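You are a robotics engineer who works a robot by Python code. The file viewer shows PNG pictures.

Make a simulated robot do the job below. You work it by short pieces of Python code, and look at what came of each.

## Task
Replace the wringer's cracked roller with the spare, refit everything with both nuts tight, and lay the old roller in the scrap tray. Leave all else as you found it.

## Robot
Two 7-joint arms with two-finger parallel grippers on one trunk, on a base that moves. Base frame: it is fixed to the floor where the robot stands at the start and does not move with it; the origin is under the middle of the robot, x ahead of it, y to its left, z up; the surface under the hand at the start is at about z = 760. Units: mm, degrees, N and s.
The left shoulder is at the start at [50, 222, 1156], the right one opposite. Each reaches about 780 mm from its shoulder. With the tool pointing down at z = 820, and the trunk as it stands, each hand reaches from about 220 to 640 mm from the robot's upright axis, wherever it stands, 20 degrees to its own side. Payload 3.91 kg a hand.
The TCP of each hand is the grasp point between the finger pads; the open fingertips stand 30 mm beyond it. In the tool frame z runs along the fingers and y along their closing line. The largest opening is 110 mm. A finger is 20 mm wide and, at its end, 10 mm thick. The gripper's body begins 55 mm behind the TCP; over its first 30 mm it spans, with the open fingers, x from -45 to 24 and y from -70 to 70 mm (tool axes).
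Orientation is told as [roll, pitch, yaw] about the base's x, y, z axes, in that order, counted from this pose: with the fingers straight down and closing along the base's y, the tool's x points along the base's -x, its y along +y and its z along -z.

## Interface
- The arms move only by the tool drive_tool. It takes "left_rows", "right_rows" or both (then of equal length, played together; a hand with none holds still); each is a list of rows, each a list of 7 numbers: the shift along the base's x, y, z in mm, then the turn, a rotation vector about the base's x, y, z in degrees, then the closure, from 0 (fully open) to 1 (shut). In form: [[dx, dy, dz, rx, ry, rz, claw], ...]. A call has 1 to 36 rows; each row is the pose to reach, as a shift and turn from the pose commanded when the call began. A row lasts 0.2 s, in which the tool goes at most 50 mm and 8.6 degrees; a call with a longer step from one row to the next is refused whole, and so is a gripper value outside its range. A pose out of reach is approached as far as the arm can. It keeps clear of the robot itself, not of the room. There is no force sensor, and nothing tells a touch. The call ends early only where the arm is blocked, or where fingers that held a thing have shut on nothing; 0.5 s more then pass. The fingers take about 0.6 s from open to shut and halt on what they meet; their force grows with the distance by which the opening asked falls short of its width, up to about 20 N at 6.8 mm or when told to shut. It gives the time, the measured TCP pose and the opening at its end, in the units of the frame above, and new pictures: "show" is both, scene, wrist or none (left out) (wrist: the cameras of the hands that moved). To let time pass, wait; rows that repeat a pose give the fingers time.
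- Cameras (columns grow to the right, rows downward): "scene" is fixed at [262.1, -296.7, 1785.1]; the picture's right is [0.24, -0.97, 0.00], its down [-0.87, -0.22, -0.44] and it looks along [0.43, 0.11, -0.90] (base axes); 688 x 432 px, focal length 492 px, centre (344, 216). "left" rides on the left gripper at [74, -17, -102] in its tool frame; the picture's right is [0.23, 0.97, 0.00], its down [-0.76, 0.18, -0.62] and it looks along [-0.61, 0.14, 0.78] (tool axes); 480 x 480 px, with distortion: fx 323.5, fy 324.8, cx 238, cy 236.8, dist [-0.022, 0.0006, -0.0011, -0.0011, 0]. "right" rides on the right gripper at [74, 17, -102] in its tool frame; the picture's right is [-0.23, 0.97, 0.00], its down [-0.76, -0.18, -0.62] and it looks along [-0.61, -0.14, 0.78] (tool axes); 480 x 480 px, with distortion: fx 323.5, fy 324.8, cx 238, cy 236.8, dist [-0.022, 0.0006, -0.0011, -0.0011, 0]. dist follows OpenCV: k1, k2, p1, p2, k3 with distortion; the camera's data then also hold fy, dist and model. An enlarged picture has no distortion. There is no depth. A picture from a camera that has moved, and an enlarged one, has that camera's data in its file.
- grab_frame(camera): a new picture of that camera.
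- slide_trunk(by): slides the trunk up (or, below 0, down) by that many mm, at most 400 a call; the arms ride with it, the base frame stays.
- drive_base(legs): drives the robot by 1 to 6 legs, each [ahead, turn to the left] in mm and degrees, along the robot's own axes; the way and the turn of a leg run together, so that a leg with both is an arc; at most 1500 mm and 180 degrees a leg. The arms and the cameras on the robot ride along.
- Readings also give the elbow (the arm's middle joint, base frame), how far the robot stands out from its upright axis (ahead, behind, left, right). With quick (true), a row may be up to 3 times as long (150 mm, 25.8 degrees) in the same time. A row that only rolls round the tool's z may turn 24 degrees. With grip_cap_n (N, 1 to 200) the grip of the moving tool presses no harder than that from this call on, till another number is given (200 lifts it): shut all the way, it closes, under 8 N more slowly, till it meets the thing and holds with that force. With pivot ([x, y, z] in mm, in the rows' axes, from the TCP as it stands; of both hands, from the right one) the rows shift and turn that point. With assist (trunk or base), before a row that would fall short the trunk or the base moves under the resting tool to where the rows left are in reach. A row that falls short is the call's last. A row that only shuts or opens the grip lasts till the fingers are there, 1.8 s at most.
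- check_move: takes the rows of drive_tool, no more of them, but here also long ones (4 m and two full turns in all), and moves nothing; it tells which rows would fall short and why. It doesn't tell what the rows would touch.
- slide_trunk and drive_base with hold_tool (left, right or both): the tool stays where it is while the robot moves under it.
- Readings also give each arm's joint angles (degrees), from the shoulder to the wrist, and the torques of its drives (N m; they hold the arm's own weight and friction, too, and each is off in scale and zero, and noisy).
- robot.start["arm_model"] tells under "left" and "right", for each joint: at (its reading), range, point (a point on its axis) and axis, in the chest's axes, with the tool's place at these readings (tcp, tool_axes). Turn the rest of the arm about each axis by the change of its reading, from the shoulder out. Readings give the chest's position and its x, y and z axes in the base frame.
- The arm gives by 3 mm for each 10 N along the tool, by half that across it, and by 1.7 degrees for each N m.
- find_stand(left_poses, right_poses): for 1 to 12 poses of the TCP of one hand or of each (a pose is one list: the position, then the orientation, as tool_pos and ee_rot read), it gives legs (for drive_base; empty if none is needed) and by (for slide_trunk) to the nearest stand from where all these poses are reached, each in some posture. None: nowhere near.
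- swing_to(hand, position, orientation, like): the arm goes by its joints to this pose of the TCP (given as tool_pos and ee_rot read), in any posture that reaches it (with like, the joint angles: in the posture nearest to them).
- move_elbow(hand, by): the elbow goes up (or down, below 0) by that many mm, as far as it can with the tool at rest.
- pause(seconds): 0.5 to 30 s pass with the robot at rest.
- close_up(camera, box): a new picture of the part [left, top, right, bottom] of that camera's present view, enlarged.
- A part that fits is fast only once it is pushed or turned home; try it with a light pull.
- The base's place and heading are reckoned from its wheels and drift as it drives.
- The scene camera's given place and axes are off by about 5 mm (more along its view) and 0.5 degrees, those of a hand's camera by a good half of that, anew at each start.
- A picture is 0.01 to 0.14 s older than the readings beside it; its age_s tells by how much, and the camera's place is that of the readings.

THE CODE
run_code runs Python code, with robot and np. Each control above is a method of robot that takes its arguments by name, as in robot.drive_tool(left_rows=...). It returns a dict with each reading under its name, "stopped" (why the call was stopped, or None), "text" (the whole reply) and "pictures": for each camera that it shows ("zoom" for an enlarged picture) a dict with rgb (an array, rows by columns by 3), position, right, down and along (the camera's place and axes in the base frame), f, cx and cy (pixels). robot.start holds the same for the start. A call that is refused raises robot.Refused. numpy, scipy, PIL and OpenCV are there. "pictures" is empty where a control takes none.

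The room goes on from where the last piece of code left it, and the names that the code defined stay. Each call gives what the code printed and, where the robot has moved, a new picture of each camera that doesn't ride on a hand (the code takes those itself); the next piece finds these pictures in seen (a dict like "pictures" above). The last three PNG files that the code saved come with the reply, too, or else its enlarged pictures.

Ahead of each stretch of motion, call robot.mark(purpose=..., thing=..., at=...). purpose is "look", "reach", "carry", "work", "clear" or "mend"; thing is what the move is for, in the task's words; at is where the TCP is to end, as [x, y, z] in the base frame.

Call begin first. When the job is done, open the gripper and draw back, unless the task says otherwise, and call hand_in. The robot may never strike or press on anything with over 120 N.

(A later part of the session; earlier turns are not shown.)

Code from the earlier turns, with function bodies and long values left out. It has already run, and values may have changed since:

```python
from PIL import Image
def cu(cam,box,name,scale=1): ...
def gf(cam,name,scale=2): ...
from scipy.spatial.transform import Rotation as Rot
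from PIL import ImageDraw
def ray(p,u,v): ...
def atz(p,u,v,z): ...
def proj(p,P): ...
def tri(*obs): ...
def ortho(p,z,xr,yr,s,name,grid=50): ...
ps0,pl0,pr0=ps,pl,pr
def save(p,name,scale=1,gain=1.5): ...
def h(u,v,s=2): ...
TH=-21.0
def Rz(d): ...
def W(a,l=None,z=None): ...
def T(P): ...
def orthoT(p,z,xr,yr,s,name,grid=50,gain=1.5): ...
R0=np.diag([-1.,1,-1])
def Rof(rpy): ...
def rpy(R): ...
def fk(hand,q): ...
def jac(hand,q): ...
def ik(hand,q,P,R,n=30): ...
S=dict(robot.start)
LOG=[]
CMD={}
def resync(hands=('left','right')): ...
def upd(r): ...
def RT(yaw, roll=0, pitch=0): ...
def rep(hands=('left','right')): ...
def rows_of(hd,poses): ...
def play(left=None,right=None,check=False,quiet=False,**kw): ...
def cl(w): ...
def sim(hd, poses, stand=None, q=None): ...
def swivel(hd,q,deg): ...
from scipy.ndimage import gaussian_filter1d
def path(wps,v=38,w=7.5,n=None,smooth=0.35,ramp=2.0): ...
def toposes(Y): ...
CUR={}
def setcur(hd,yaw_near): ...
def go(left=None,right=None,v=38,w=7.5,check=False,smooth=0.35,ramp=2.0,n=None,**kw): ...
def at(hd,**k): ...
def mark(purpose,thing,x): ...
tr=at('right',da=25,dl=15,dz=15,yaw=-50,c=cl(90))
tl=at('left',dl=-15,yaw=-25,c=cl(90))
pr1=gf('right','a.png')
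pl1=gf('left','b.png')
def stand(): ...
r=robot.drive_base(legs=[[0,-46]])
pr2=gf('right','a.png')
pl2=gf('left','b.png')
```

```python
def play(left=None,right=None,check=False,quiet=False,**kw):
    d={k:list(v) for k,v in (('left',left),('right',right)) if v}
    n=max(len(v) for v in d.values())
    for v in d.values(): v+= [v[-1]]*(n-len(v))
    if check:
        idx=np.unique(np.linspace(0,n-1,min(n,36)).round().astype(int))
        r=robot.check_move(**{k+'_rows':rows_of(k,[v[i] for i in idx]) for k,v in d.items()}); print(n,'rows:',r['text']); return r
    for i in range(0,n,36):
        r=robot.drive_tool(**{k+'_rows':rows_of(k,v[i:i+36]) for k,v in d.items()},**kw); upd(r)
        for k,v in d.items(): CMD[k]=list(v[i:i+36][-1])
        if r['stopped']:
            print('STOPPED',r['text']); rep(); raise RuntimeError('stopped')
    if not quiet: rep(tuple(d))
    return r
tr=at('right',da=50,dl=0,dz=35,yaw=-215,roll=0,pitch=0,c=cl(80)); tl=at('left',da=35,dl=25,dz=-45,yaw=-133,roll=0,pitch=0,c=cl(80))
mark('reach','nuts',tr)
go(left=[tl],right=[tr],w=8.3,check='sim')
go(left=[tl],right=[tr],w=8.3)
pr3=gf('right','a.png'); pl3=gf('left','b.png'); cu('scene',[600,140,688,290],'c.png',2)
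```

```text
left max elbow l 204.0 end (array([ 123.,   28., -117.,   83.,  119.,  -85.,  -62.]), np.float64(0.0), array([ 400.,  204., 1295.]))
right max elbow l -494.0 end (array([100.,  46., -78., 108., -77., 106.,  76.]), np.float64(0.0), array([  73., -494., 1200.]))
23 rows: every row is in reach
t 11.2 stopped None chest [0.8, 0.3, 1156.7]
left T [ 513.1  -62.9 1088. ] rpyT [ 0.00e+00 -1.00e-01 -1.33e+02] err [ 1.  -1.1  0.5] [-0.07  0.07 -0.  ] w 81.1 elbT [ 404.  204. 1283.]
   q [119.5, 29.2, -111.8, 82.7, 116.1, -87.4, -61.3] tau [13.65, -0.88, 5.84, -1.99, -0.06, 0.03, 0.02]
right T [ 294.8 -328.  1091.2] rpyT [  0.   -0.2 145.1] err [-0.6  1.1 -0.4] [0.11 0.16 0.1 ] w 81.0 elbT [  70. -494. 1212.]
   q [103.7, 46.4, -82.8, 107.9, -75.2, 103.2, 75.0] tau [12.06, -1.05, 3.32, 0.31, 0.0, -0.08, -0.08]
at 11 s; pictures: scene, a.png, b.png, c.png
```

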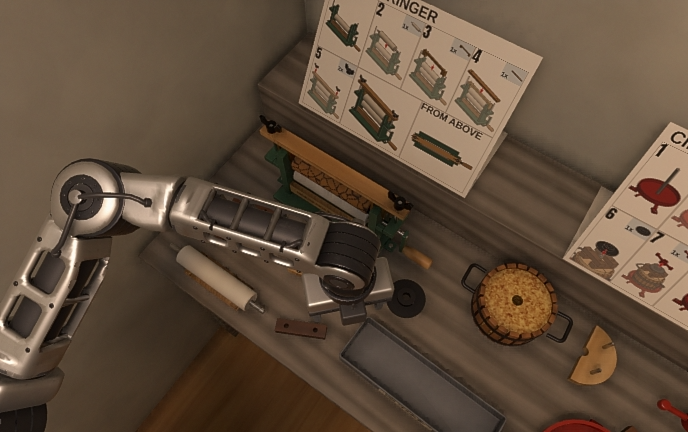

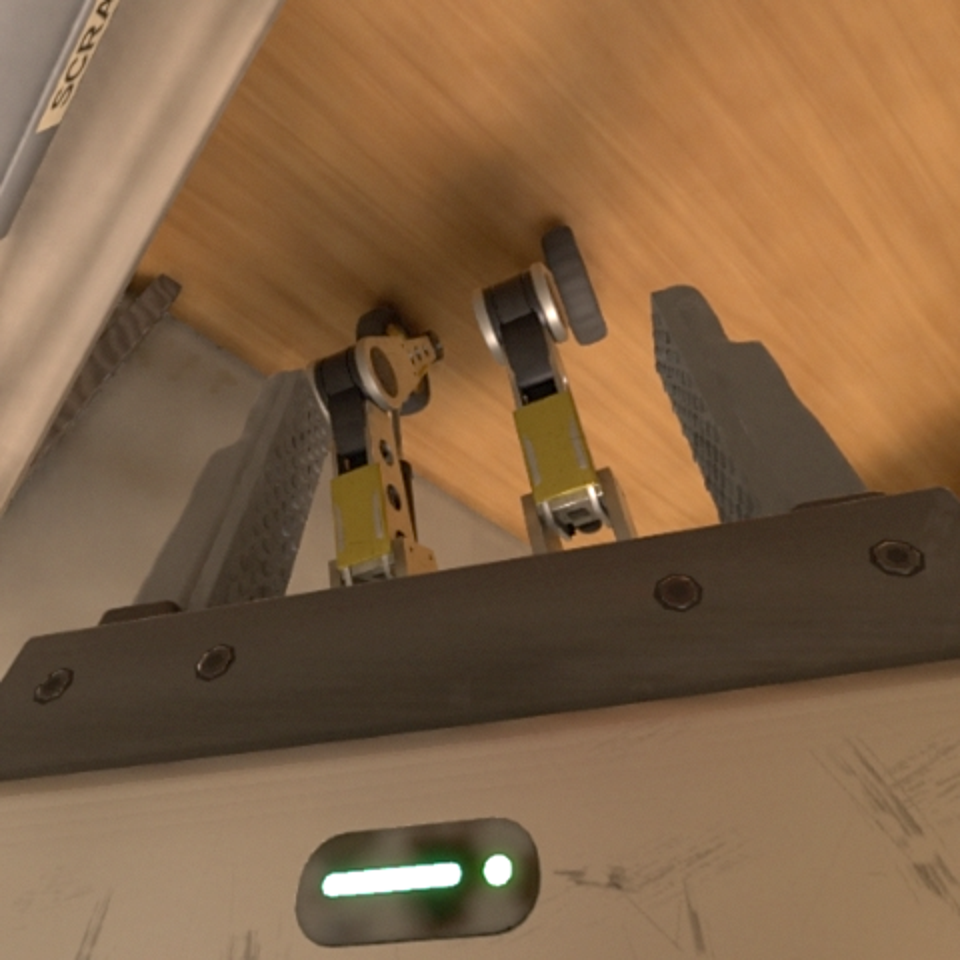

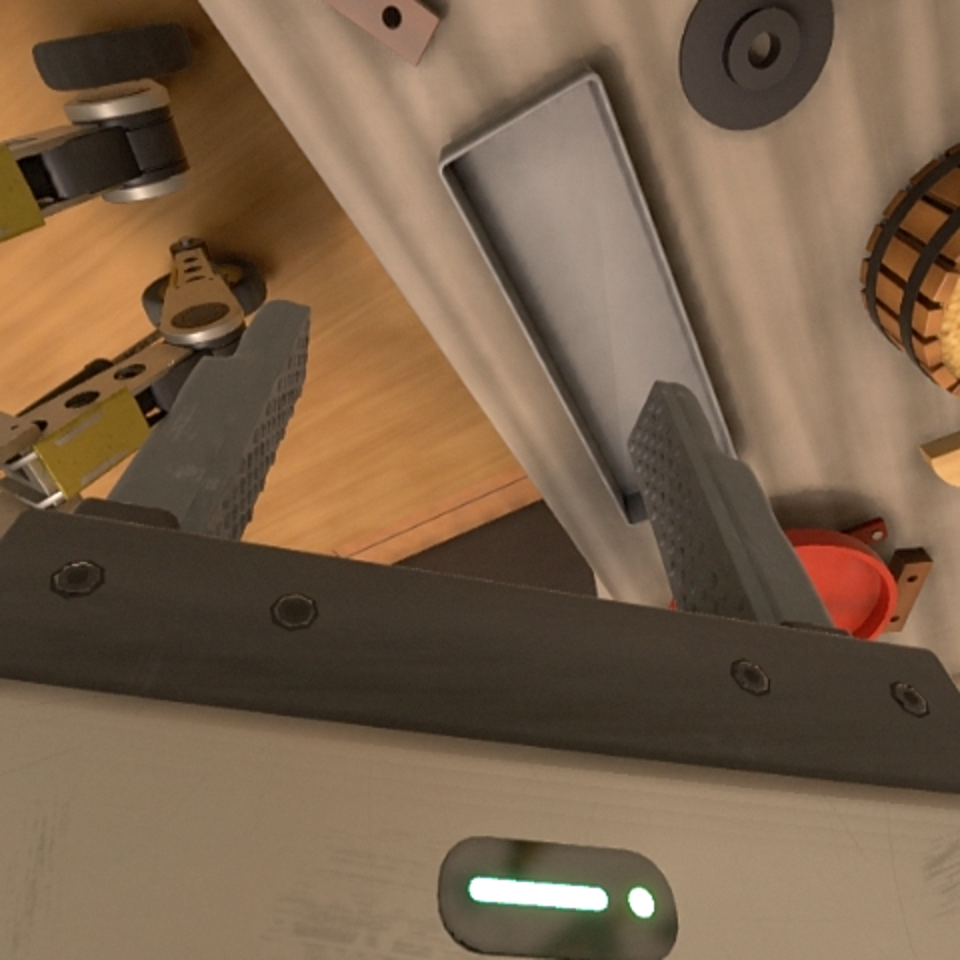

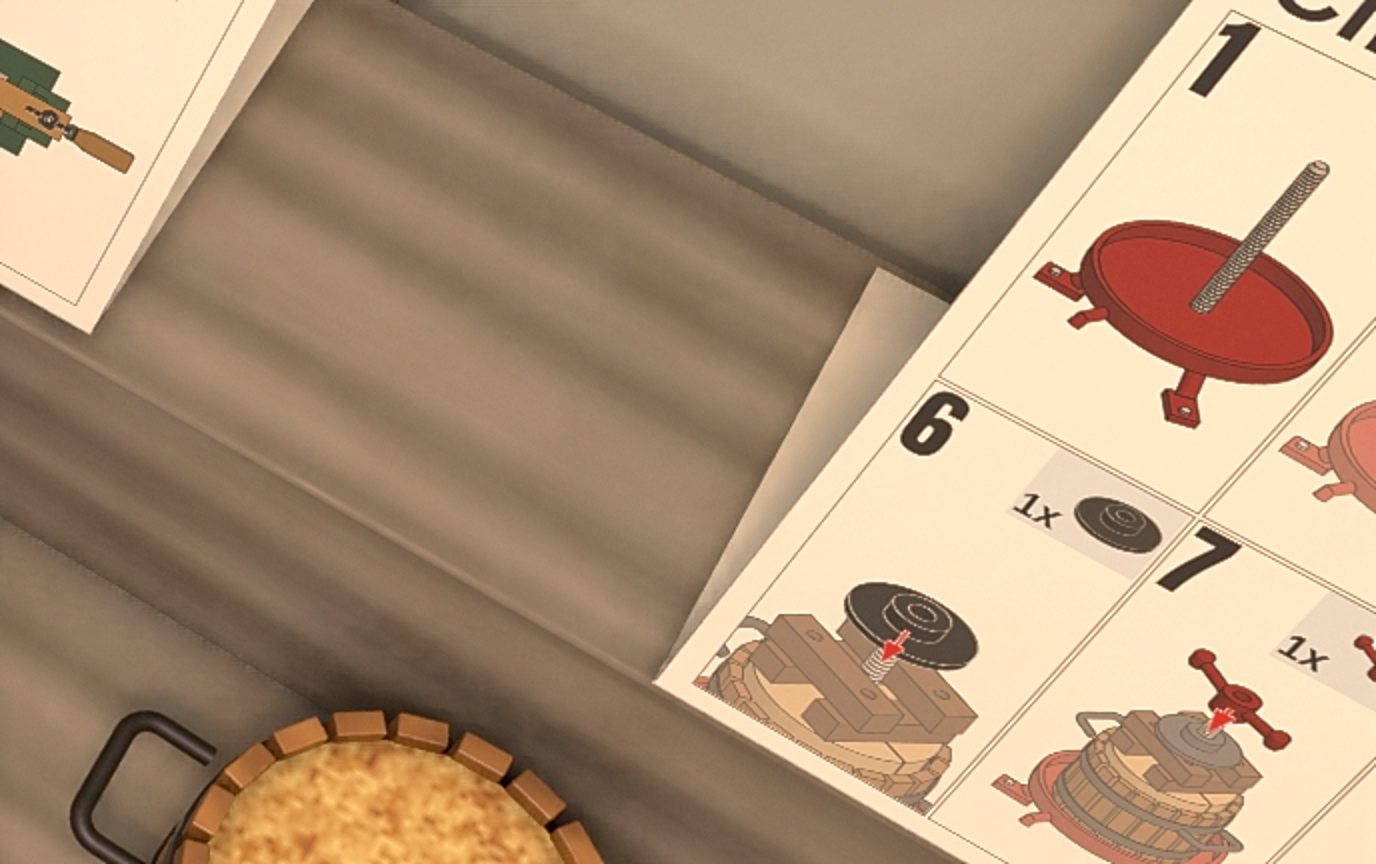

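```python
A=np.array(S['chest axes']).T
def rel(X): return (A.T@X).round()
for nm,a,b in [('yel lowR',(572,390),(147,432)),('yel lowL',(514,411),(128,390)),('yel upR',(598,483),(68,499)),('yel upL',(535,502),(36,447)),('kneeL inner',(382,372),(140,195)),('kneeR inner',(484,325),(200,317))]:
    X,e=tri((pr3,*h(*a)),(pl3,*h(*b))); print(nm,rel(X),e)
for st in [(245,-145,14),(235,-140,15),(250,-150,12)]:
    print(st)
    for o in sim('left',[(W(762,287,1040),RT(-96)),(W(762,287,976),RT(-96)),(W(620,190,785),RT(-90)),(W(762,133,940),RT(-90)),(W(555,133,815),RT(-90)),(W(762,145,890),RT(-90,-20)),(W(530,-205,790),RT(-90,-20)),(W(478,244,790),RT(-90))],st):print(o)
    for o in sim('right',[(W(762,-22,976),RT(-276)),(W(630,-35,785),RT(-270)),(W(700,-35,1000),RT(-180)),(W(762,120,960),RT(-90,35)),(W(740,-230,1080),RT(-90,35))],st):print(o)
```

```text
yel lowR [  85. -154.  581.] [3.0, 3.0]
yel lowL [ 98. -90. 599.] [1.8, 1.8]
yel upR [  46. -154.  695.] [0.9, 0.9]
yel upL [ 49. -88. 697.] [1.1, 1.1]
kneeL inner [134.  70. 470.] [8.2, 8.2]
kneeR inner [139. -75. 462.] [5.2, 5.2]
(245, -145, 14)
(array([ 105.,   25., -114.,   39.,  112.,  -90.,  -99.]), np.float64(0.0), array([ 475.,  253., 1222.]))
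(array([ 100.,   26., -115.,   42.,  111.,  -83.,  -98.]), np.float64(0.0), array([ 476.,  261., 1194.]))
(array([  92.,   40., -128.,   92.,   90.,  -53.,  -52.]), np.float64(0.0), array([ 427.,  315., 1150.]))
(array([ 100.,   19., -115.,   61.,  109.,  -76.,  -66.]), np.float64(0.0), array([ 497.,  228., 1195.]))
(array([  98.,   42., -132.,  114.,   80.,  -54.,  -31.]), np.float64(0.0), array([ 418.,  321., 1176.]))
(array([  89.,   24., -109.,   52.,  122.,  -71.,  -84.]), np.float64(0.0), array([ 486.,  250., 1144.]))
(array([  89.,   -9., -126.,   99.,   78.,  -35.,    9.]), np.float64(0.0), array([ 537.,   94., 1137.]))
(array([ 105.,   65., -147.,  118.,   73.,  -49.,  -48.]), np.float64(0.0), array([ 307.,  373., 1174.]))
(array([ 94.,   5., -95.,  60., -84.,  88., 164.]), np.float64(0.0), array([ 638., -282., 1174.]))
(array([  49.,    9.,  -72.,   85., -131.,   94.,  172.]), np.float64(0.0), array([ 575., -318.,  966.]))
(array([  79.,    9.,  -68.,   80., -104.,  108.,   81.]), np.float64(0.0), array([ 638., -305., 1108.]))
(array([  75.,   -5.,  -67.,   48., -101.,   66.,  -30.]), np.float64(0.0), array([ 615., -236., 1088.]))
(array([ 71.,  56., -49., 102., -77.,  87., -31.]), np.float64(0.0), array([ 573., -538., 1109.]))
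(235, -140, 15)
(array([ 103.,   18., -114.,   29.,  113.,  -92., -103.]), np.float64(0.0), array([ 479.,  235., 1214.]))
(array([  98.,   21., -114.,   34.,  112.,  -84., -101.]), np.float64(0.0), array([ 477.,  245., 1186.]))
(array([  91.,   37., -128.,   89.,   92.,  -53.,  -53.]), np.float64(0.0), array([ 423.,  311., 1148.]))
(array([  98.,   14., -115.,   55.,  110.,  -77.,  -69.]), np.float64(0.0), array([ 492.,  217., 1190.]))
(array([  98.,   38., -131.,  111.,   82.,  -54.,  -32.]), np.float64(0.0), array([ 415.,  317., 1177.]))
(array([  88.,   19., -108.,   45.,  123.,  -73.,  -86.]), np.float64(0.0), array([ 483.,  237., 1138.]))
(array([  89.,  -11., -126.,   95.,   83.,  -34.,    5.]), np.float64(0.0), array([ 524.,   93., 1139.]))
(array([ 105.,   60., -147.,  116.,   75.,  -47.,  -47.]), np.float64(0.0), array([ 313.,  372., 1180.]))
(array([ 94.,   7., -95.,  59., -85.,  88., 163.]), np.float64(0.0), array([ 632., -280., 1174.]))
(array([  51.,   11.,  -73.,   85., -129.,   93.,  172.]), np.float64(0.0), array([ 575., -318.,  973.]))
(array([  80.,   11.,  -69.,   80., -103.,  107.,   80.]), np.float64(0.0), array([ 634., -305., 1113.]))
(array([ 75.,  -3., -67.,  48., -99.,  66., -31.]), np.float64(0.0), array([ 611., -233., 1089.]))
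(array([ 71.,  58., -49., 100., -76.,  87., -33.]), np.float64(0.0), array([ 565., -533., 1113.]))
(250, -150, 12)
(array([ 107.,   31., -115.,   45.,  112.,  -89.,  -97.]), np.float64(0.0), array([ 474.,  265., 1227.]))
(array([ 101.,   32., -116.,   48.,  111.,  -82.,  -95.]), np.float64(0.0), array([ 476.,  271., 1199.]))
(array([  92.,   44., -129.,   95.,   88.,  -52.,  -51.]), np.float64(0.0), array([ 430.,  317., 1152.]))
(array([ 101.,   24., -116.,   66.,  108.,  -75.,  -64.]), np.float64(0.0), array([ 502.,  236., 1200.]))
(array([  99.,   47., -133.,  116.,   78.,  -55.,  -30.]), np.float64(0.0), array([ 420.,  324., 1175.]))
(array([  90.,   29., -110.,   57.,  122.,  -69.,  -83.]), np.float64(0.0), array([ 489.,  259., 1149.]))
(array([  88.,   -5., -126.,  102.,   73.,  -36.,   13.]), np.float64(0.0), array([ 549.,   96., 1133.]))
(array([ 105.,   71., -147.,  119.,   71.,  -51.,  -49.]), np.float64(0.0), array([ 299.,  372., 1167.]))
(array([ 94.,   1., -95.,  56., -84.,  88., 163.]), np.float64(0.0), array([ 633., -280., 1174.]))
(array([  50.,    6.,  -74.,   83., -130.,   94.,  172.]), np.float64(0.0), array([ 575., -318.,  970.]))
(array([  80.,    6.,  -70.,   78., -104.,  107.,   81.]), np.float64(0.0), array([ 636., -305., 1113.]))
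(array([  76.,   -9.,  -68.,   44., -100.,   66.,  -31.]), np.float64(0.0), array([ 609., -232., 1093.]))
(array([ 72.,  52., -50., 101., -78.,  87., -31.]), np.float64(0.0), array([ 576., -539., 1108.]))
at 11 s; pictures: none, as the robot has not moved
```

```python
from scipy.optimize import fsolve, least_squares
a0,l0,h0=stand(); tgt=(255,-152,12.5)
def endp(legs):
    a,l,hh=a0,l0,np.radians(h0)
    for s,t in legs:
        t=np.radians(t); c=s*np.sinc(t/2/np.pi); a+=c*np.cos(hh+t/2); l+=c*np.sin(hh+t/2); hh+=t
    return a,l,np.degrees(hh)
mk=lambda x:[[50,x[0]],[x[1],0],[60,tgt[2]-h0-x[0]]]
x=fsolve(lambda x:np.array(endp(mk(x))[:2])-tgt[:2],[-12,200]); legs=[[round(float(u),1) for u in q] for q in mk(x)]; print(legs,endp(legs))
mark('reach','nuts',np.array([687,-245,1091]))
r=robot.drive_base(legs=legs); upd(r); resync(); rep(); print(stand(),S['stands out'])
setcur('left',-97);setcur('right',-179)
pr4=gf('right','a.png'); pl4=gf('left','b.png')
```

```text
[[50.0, -14.0], [192.4, 0.0], [60.0, 50.1]] (np.float64(255.08499114842644), np.float64(-151.8068236859108), np.float64(12.499999999999998))
t 16.0 stopped None chest [175.9, -230.1, 1155.9]
left T [ 701.2   88.4 1088.6] rpyT [  0.   -0.1 -98.1] err [0. 0. 0.] [0. 0. 0.] w 81.1 elbT [ 464.  246. 1282.]
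   q [119.4, 29.2, -111.6, 82.6, 116.0, -87.6, -61.2] tau [13.2, -0.65, 5.93, -2.05, 0.02, -0.02, 0.0]
right T [ 677.4 -253.9 1091.4] rpyT [-1.000e-01  1.000e-01 -1.799e+02] err [0. 0. 0.] [0. 0. 0.] w 81.0 elbT [ 586. -519. 1212.]
   q [103.7, 46.4, -82.7, 108.0, -75.4, 103.2, 74.9] tau [11.4, -0.29, 3.72, 0.73, -0.01, -0.12, -0.09]
(np.float64(246.6), np.float64(-154.0), 11.1) [555.0, 293.0, 423.0, 488.0]
at 16 s; pictures: scene, a.png, b.png
```

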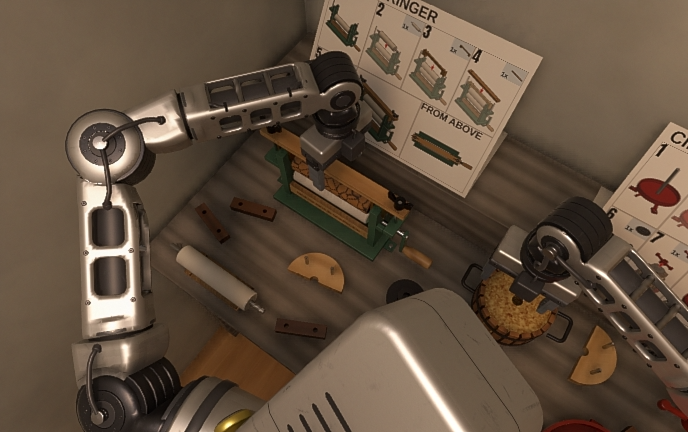

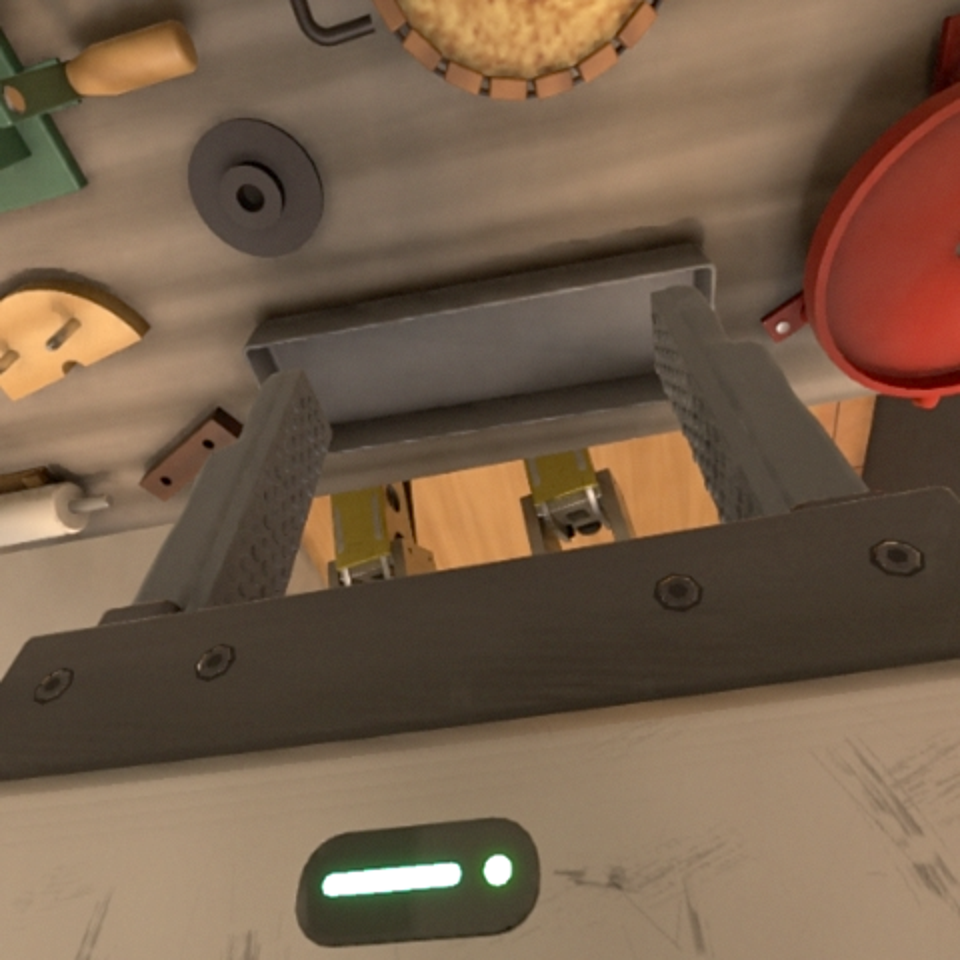

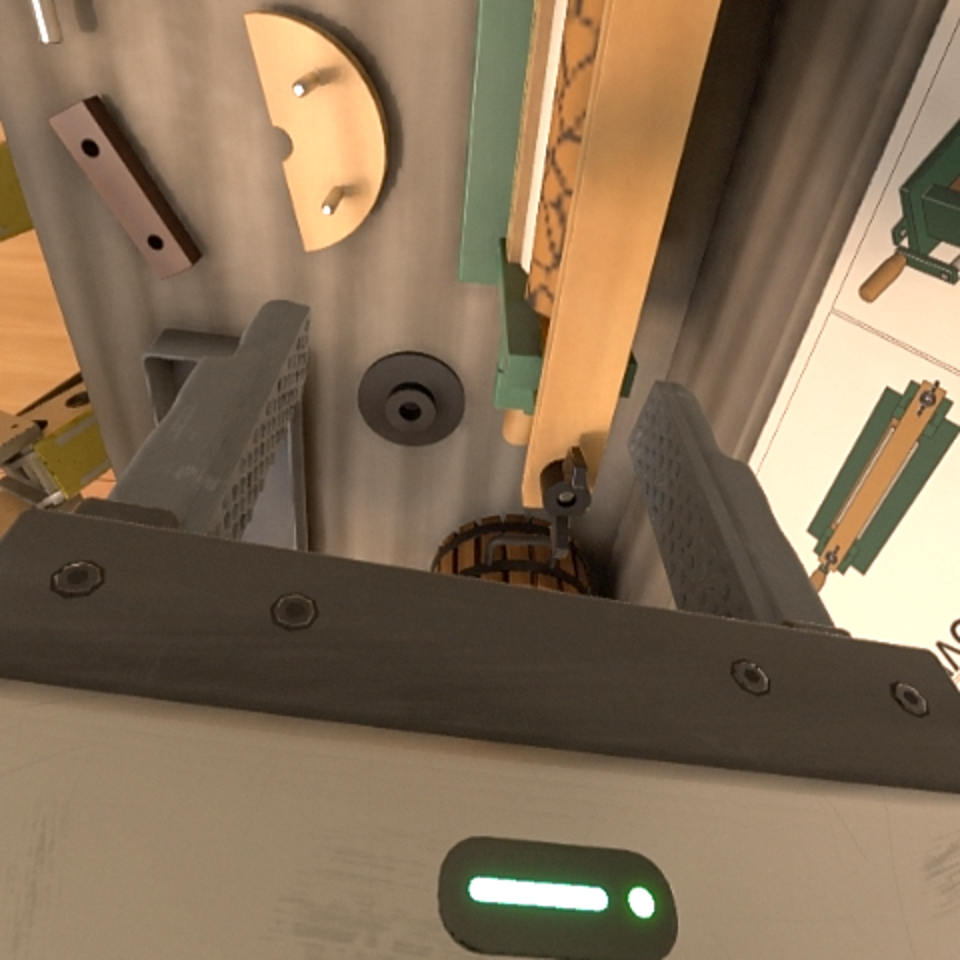

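```python
def drawpts(p,pts,name,scale=2,gain=1.2,lines=()):
    a=np.asarray(p['rgb']).astype(float)/255
    im=Image.fromarray((np.clip(a*gain,0,1)**0.8*255).astype(np.uint8)); im=im.resize((int(im.width*scale),int(im.height*scale)),Image.BICUBIC); d=ImageDraw.Draw(im)
    if len(pts):
        for u,v in (proj(p,pts)+0.5)*scale-0.5:
            d.line([(u-5,v),(u+5,v)],fill=(0,255,255));d.line([(u,v-5),(u,v+5)],fill=(0,255,255))
    for L in lines: d.line([tuple(q) for q in (proj(p,L)+0.5)*scale-0.5],fill=(0,255,255))
    if name: im.save(name)
    return im
def toolpose(hd): return np.array(S[hd+'_tool_pos'],float),Rof(S[hd+'_ee_rot'])
def snap(hd,box=None):
    r=robot.close_up(camera=hd,box=[int(round(b)) for b in box]) if box is not None else robot.grab_frame(camera=hd)
    p=dict(r['pictures']['zoom' if box is not None else hd]); p['hand']=hd
    if hd!='scene': p['P'],p['R']=toolpose(hd); p['w']=S[hd+'_width']; p['cP'],p['cR']=CMD[hd][0].copy(),CMD[hd][1].copy(); p['t']=S['t']
    return p
def fingerpts(p): 
    w=p['w']/2; return np.array([[x,y,30] for y in(-w,w) for x in(-10,10)])@p['R'].T+p['P']
fl=snap('left',[100,110,370,380]); fr=snap('right',[110,90,380,360])
drawpts(fl,fingerpts(fl),'a.png'); drawpts(fr,fingerpts(fr),'b.png')
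zn4=snap('left',[240,205,330,295]); drawpts(zn4,[W(762,-22,965)],'c.png')
for p in (fl,fr): print(p['R'].T@(p['position']-p['P']),[(p['R'].T@p[k]).round(4) for k in('right','down','along')],p['f'],p['cx'],p['cy'])
print(T(tri((pl4,*h(410,410)),(pr4,*h(250,198)))[0]),tri((pl4,*h(410,410)),(pr4,*h(250,198)))[1])
print(T(tri((pl4,*h(155,242)),(pr4,*h(208,443)))[0]))
print(T(tri((pl4,*h(328,209)),(pr4,*h(52,346)))[0]))
```

```text
[  74.2601353   -14.3077457  -101.82976342] [array([0.2278, 0.9737, 0.    ]), array([-0.7629,  0.1784, -0.6214]), array([-0.6052,  0.1415,  0.7835])] 569.8 244.8 224.9
[  72.96873742   15.80705794 -101.50054325] [array([-0.2278,  0.9736, -0.0033]), array([-0.7594, -0.1798, -0.6253]), array([-0.6094, -0.1399,  0.7804])] 570.4 226.9 260.5
[ 669.79175984 -107.72301727  775.7       ] [0.9, 0.9]
[504.94390709   5.84385926 776.5       ]
[621.87542999  46.12374199 810.9       ]
at 16 s; pictures: a.png, b.png, c.png
```

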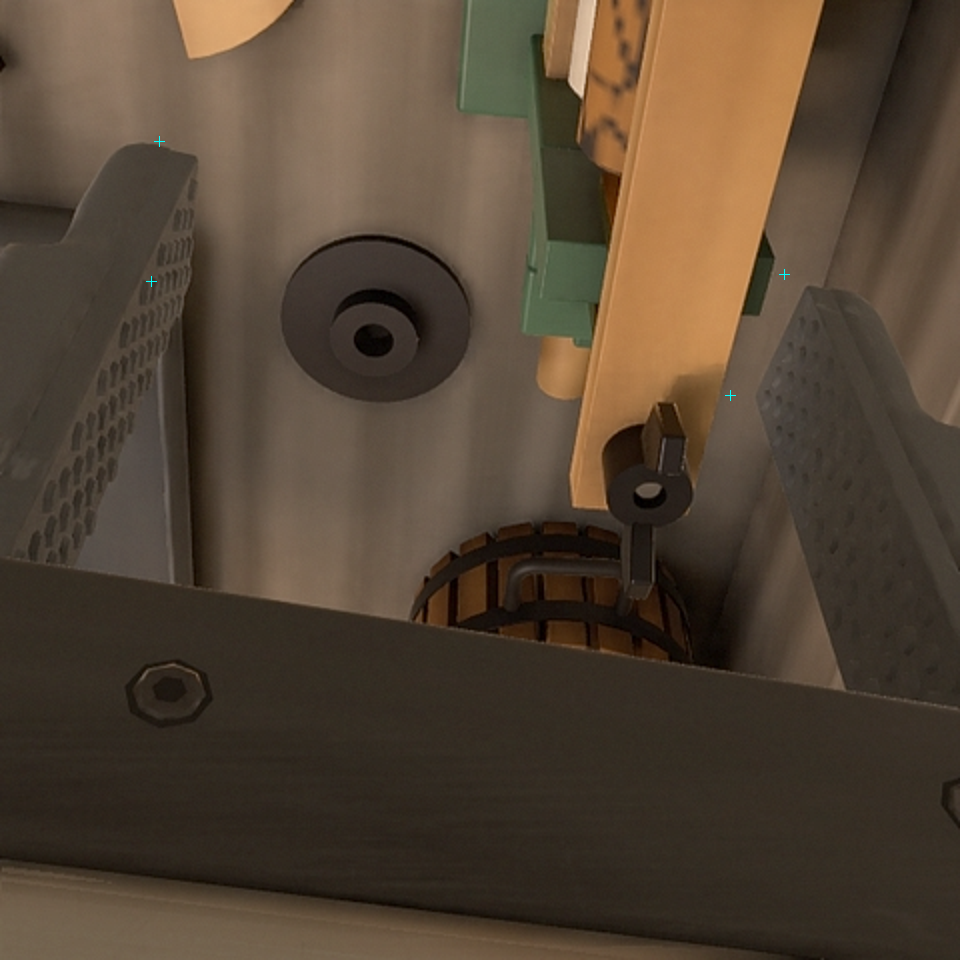

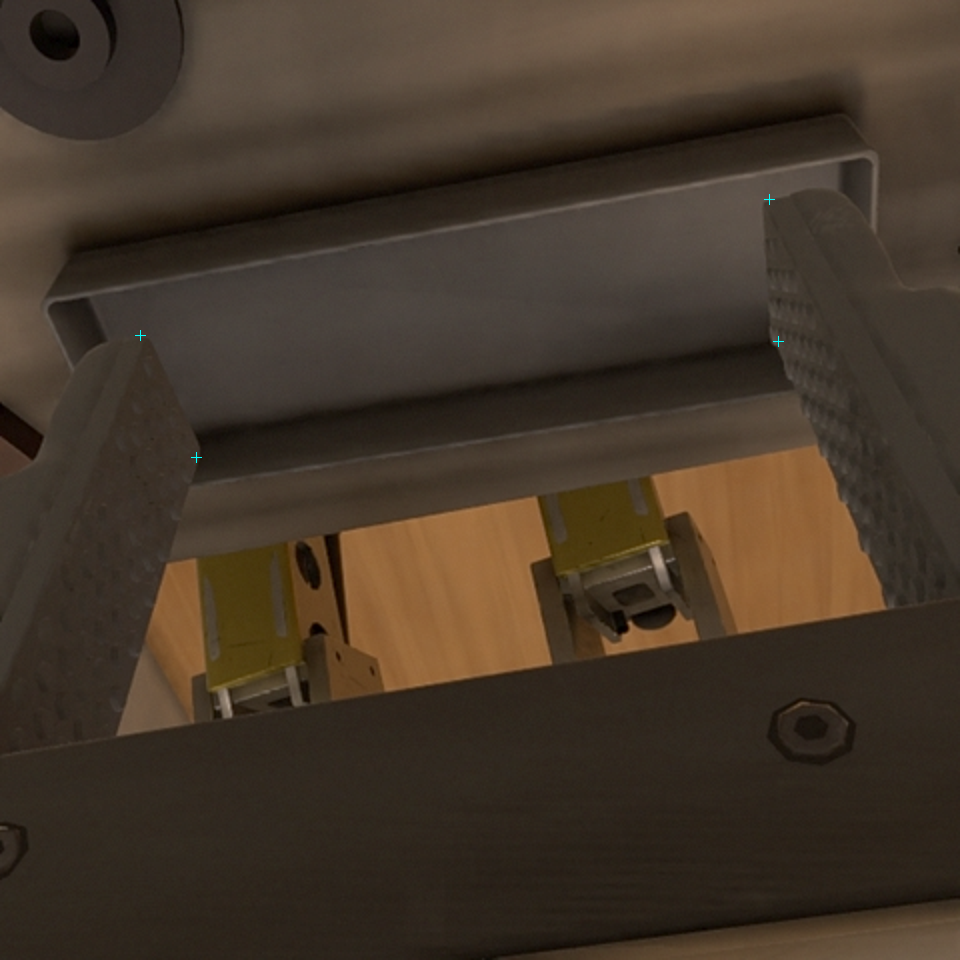

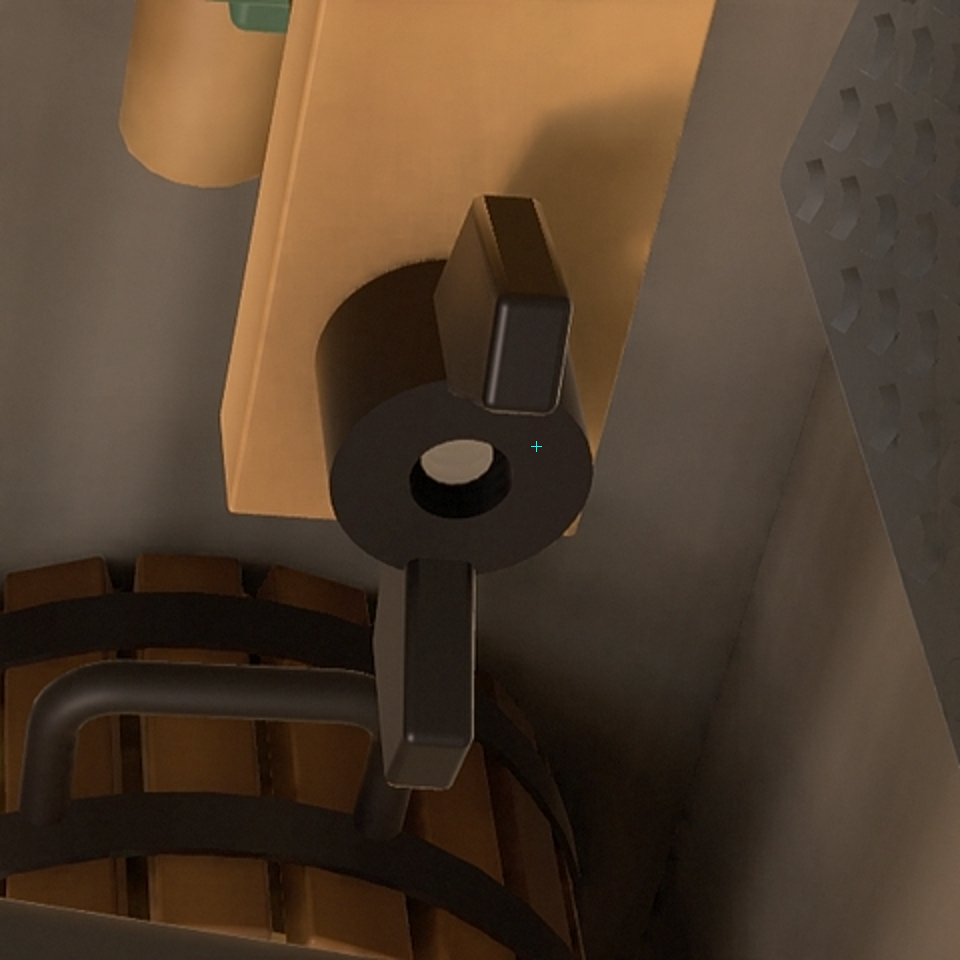

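```python
r=robot.grab_frame(camera='left'); print([k for k in r], r['text'][:300])
for hd,ps_,ls in (('left',[pl0,pl1,pl2,pl3,pl4],[robot.start,LOG[0],LOG[2],LOG[3],LOG[4]]),('right',[pr0,pr1,pr2,pr3,pr4],[robot.start,LOG[0],LOG[2],LOG[3],LOG[4]])):
    for p,s in zip(ps_,ls):
        P=np.array(s[hd+'_tool_pos']);R=Rof(s[hd+'_ee_rot'])
        print(hd,(R.T@(p['position']-P)).round(2),[(R.T@p[k]).round(4) for k in('right','down','along')])
tl=[757,287,1040,-96,0,0,cl(60)]; tr=[757,-27,1040,-274,0,0,cl(60)]
go(left=[tl],right=[tr],w=8.3,check='sim')
```

```text
['stopped', 'text', 'taken', 'pictures'] taken
left [  74.33  -16.95 -102.07] [array([ 0.2264,  0.9741, -0.0014]), array([-0.7614,  0.1761, -0.6239]), array([-0.6074,  0.1424,  0.7815])]
left [  72.6   -17.9  -102.61] [array([ 0.2279,  0.9737, -0.0033]), array([-0.759 ,  0.1755, -0.627 ]), array([-0.6099,  0.1454,  0.779 ])]
left [  73.29  -15.86 -102.83] [array([2.255e-01, 9.742e-01, 6.000e-04]), array([-0.761 ,  0.1766, -0.6243]), array([-0.6083,  0.1403,  0.7812])]
left [  73.79  -18.44 -101.13] [array([ 2.265e-01,  9.739e-01, -2.000e-04]), array([-0.7626,  0.1772, -0.6221]), array([-0.6059,  0.1411,  0.783 ])]
left [  74.26  -14.31 -101.83] [array([0.2278, 0.9737, 0.    ]), array([-0.7629,  0.1784, -0.6214]), array([-0.6052,  0.1415,  0.7835])]
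right [  73.    18.7 -102.3] [array([-2.268e-01,  9.740e-01, -6.000e-04]), array([-0.7614, -0.1776, -0.6234]), array([-0.6073, -0.1409,  0.7819])]
right [  74.25   17.61 -101.66] [array([-0.2282,  0.9736,  0.    ]), array([-0.7619, -0.1785, -0.6226]), array([-0.6062, -0.1421,  0.7825])]
right [  74.45   19.52 -102.  ] [array([-0.2283,  0.9736, -0.0012]), array([-0.7609, -0.1793, -0.6236]), array([-0.6073, -0.1414,  0.7819])]
right [  74.08   16.7  -102.36] [array([-2.276e-01,  9.737e-01, -3.000e-04]), array([-0.7612, -0.1782, -0.6234]), array([-0.6071, -0.1417,  0.7818])]
right [  72.97   15.81 -101.5 ] [array([-0.2278,  0.9736, -0.0033]), array([-0.7594, -0.1798, -0.6253]), array([-0.6094, -0.1399,  0.7804])]
left max elbow l 275.0 end (array([ 108.,   33., -115.,   48.,  111.,  -89.,  -96.]), np.float64(0.0), array([ 469.,  269., 1228.]))
right max elbow l -281.0 end (array([100.,  -1., -93.,  54., -80.,  94., 160.]), np.float64(0.0), array([ 621., -281., 1209.]))
14 rows: every row is in reach
at 16 s; pictures: scene
```

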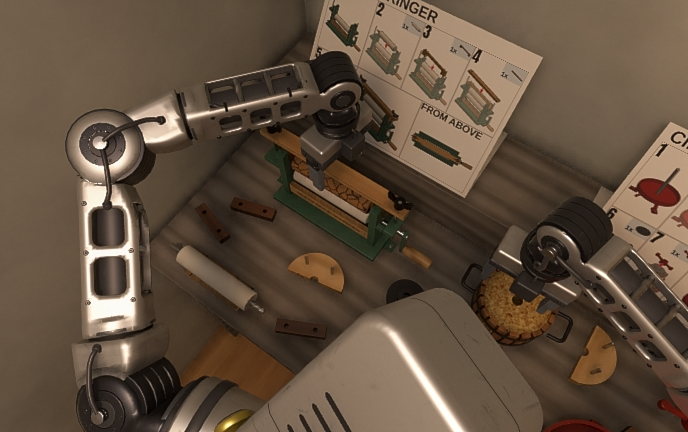

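```python
mark('reach','nuts',np.array(tl))
go(left=[tl],right=[tr],w=8.3)
L5=snap('left');R5=snap('right')
zl5=snap('left',[120,60,380,320]); zr5=snap('right',[110,50,370,310])
drawpts(zl5,[W(757,287,965)],'a.png'); drawpts(zr5,[W(757,-27,965)],'b.png')
```

```text
t 19.3 stopped None chest [176.1, -230.1, 1155.5]
left T [ 757.9  289.1 1040.8] rpyT [ -0.2   0.3 -96. ] err [0.9 2.1 0.8] [0.32 0.17 0.  ] w 61.3 elbT [ 471.  266. 1224.]
   q [107.5, 32.6, -114.9, 46.6, 110.7, -89.5, -96.4] tau [15.61, -0.72, 4.56, -1.32, -0.06, 0.06, 0.04]
right T [ 756.4  -26.6 1039. ] rpyT [ 0.  -0.2 86.1] err [-0.6  0.4 -1. ] [ 0.2  -0.01  0.1 ] w 61.9 elbT [ 619. -282. 1208.]
   q [100.0, -0.8, -92.4, 53.8, -80.3, 93.7, 159.7] tau [15.6, 0.64, 2.81, 0.49, 0.1, 0.0, -0.07]
at 19 s; pictures: scene, a.png, b.png
```

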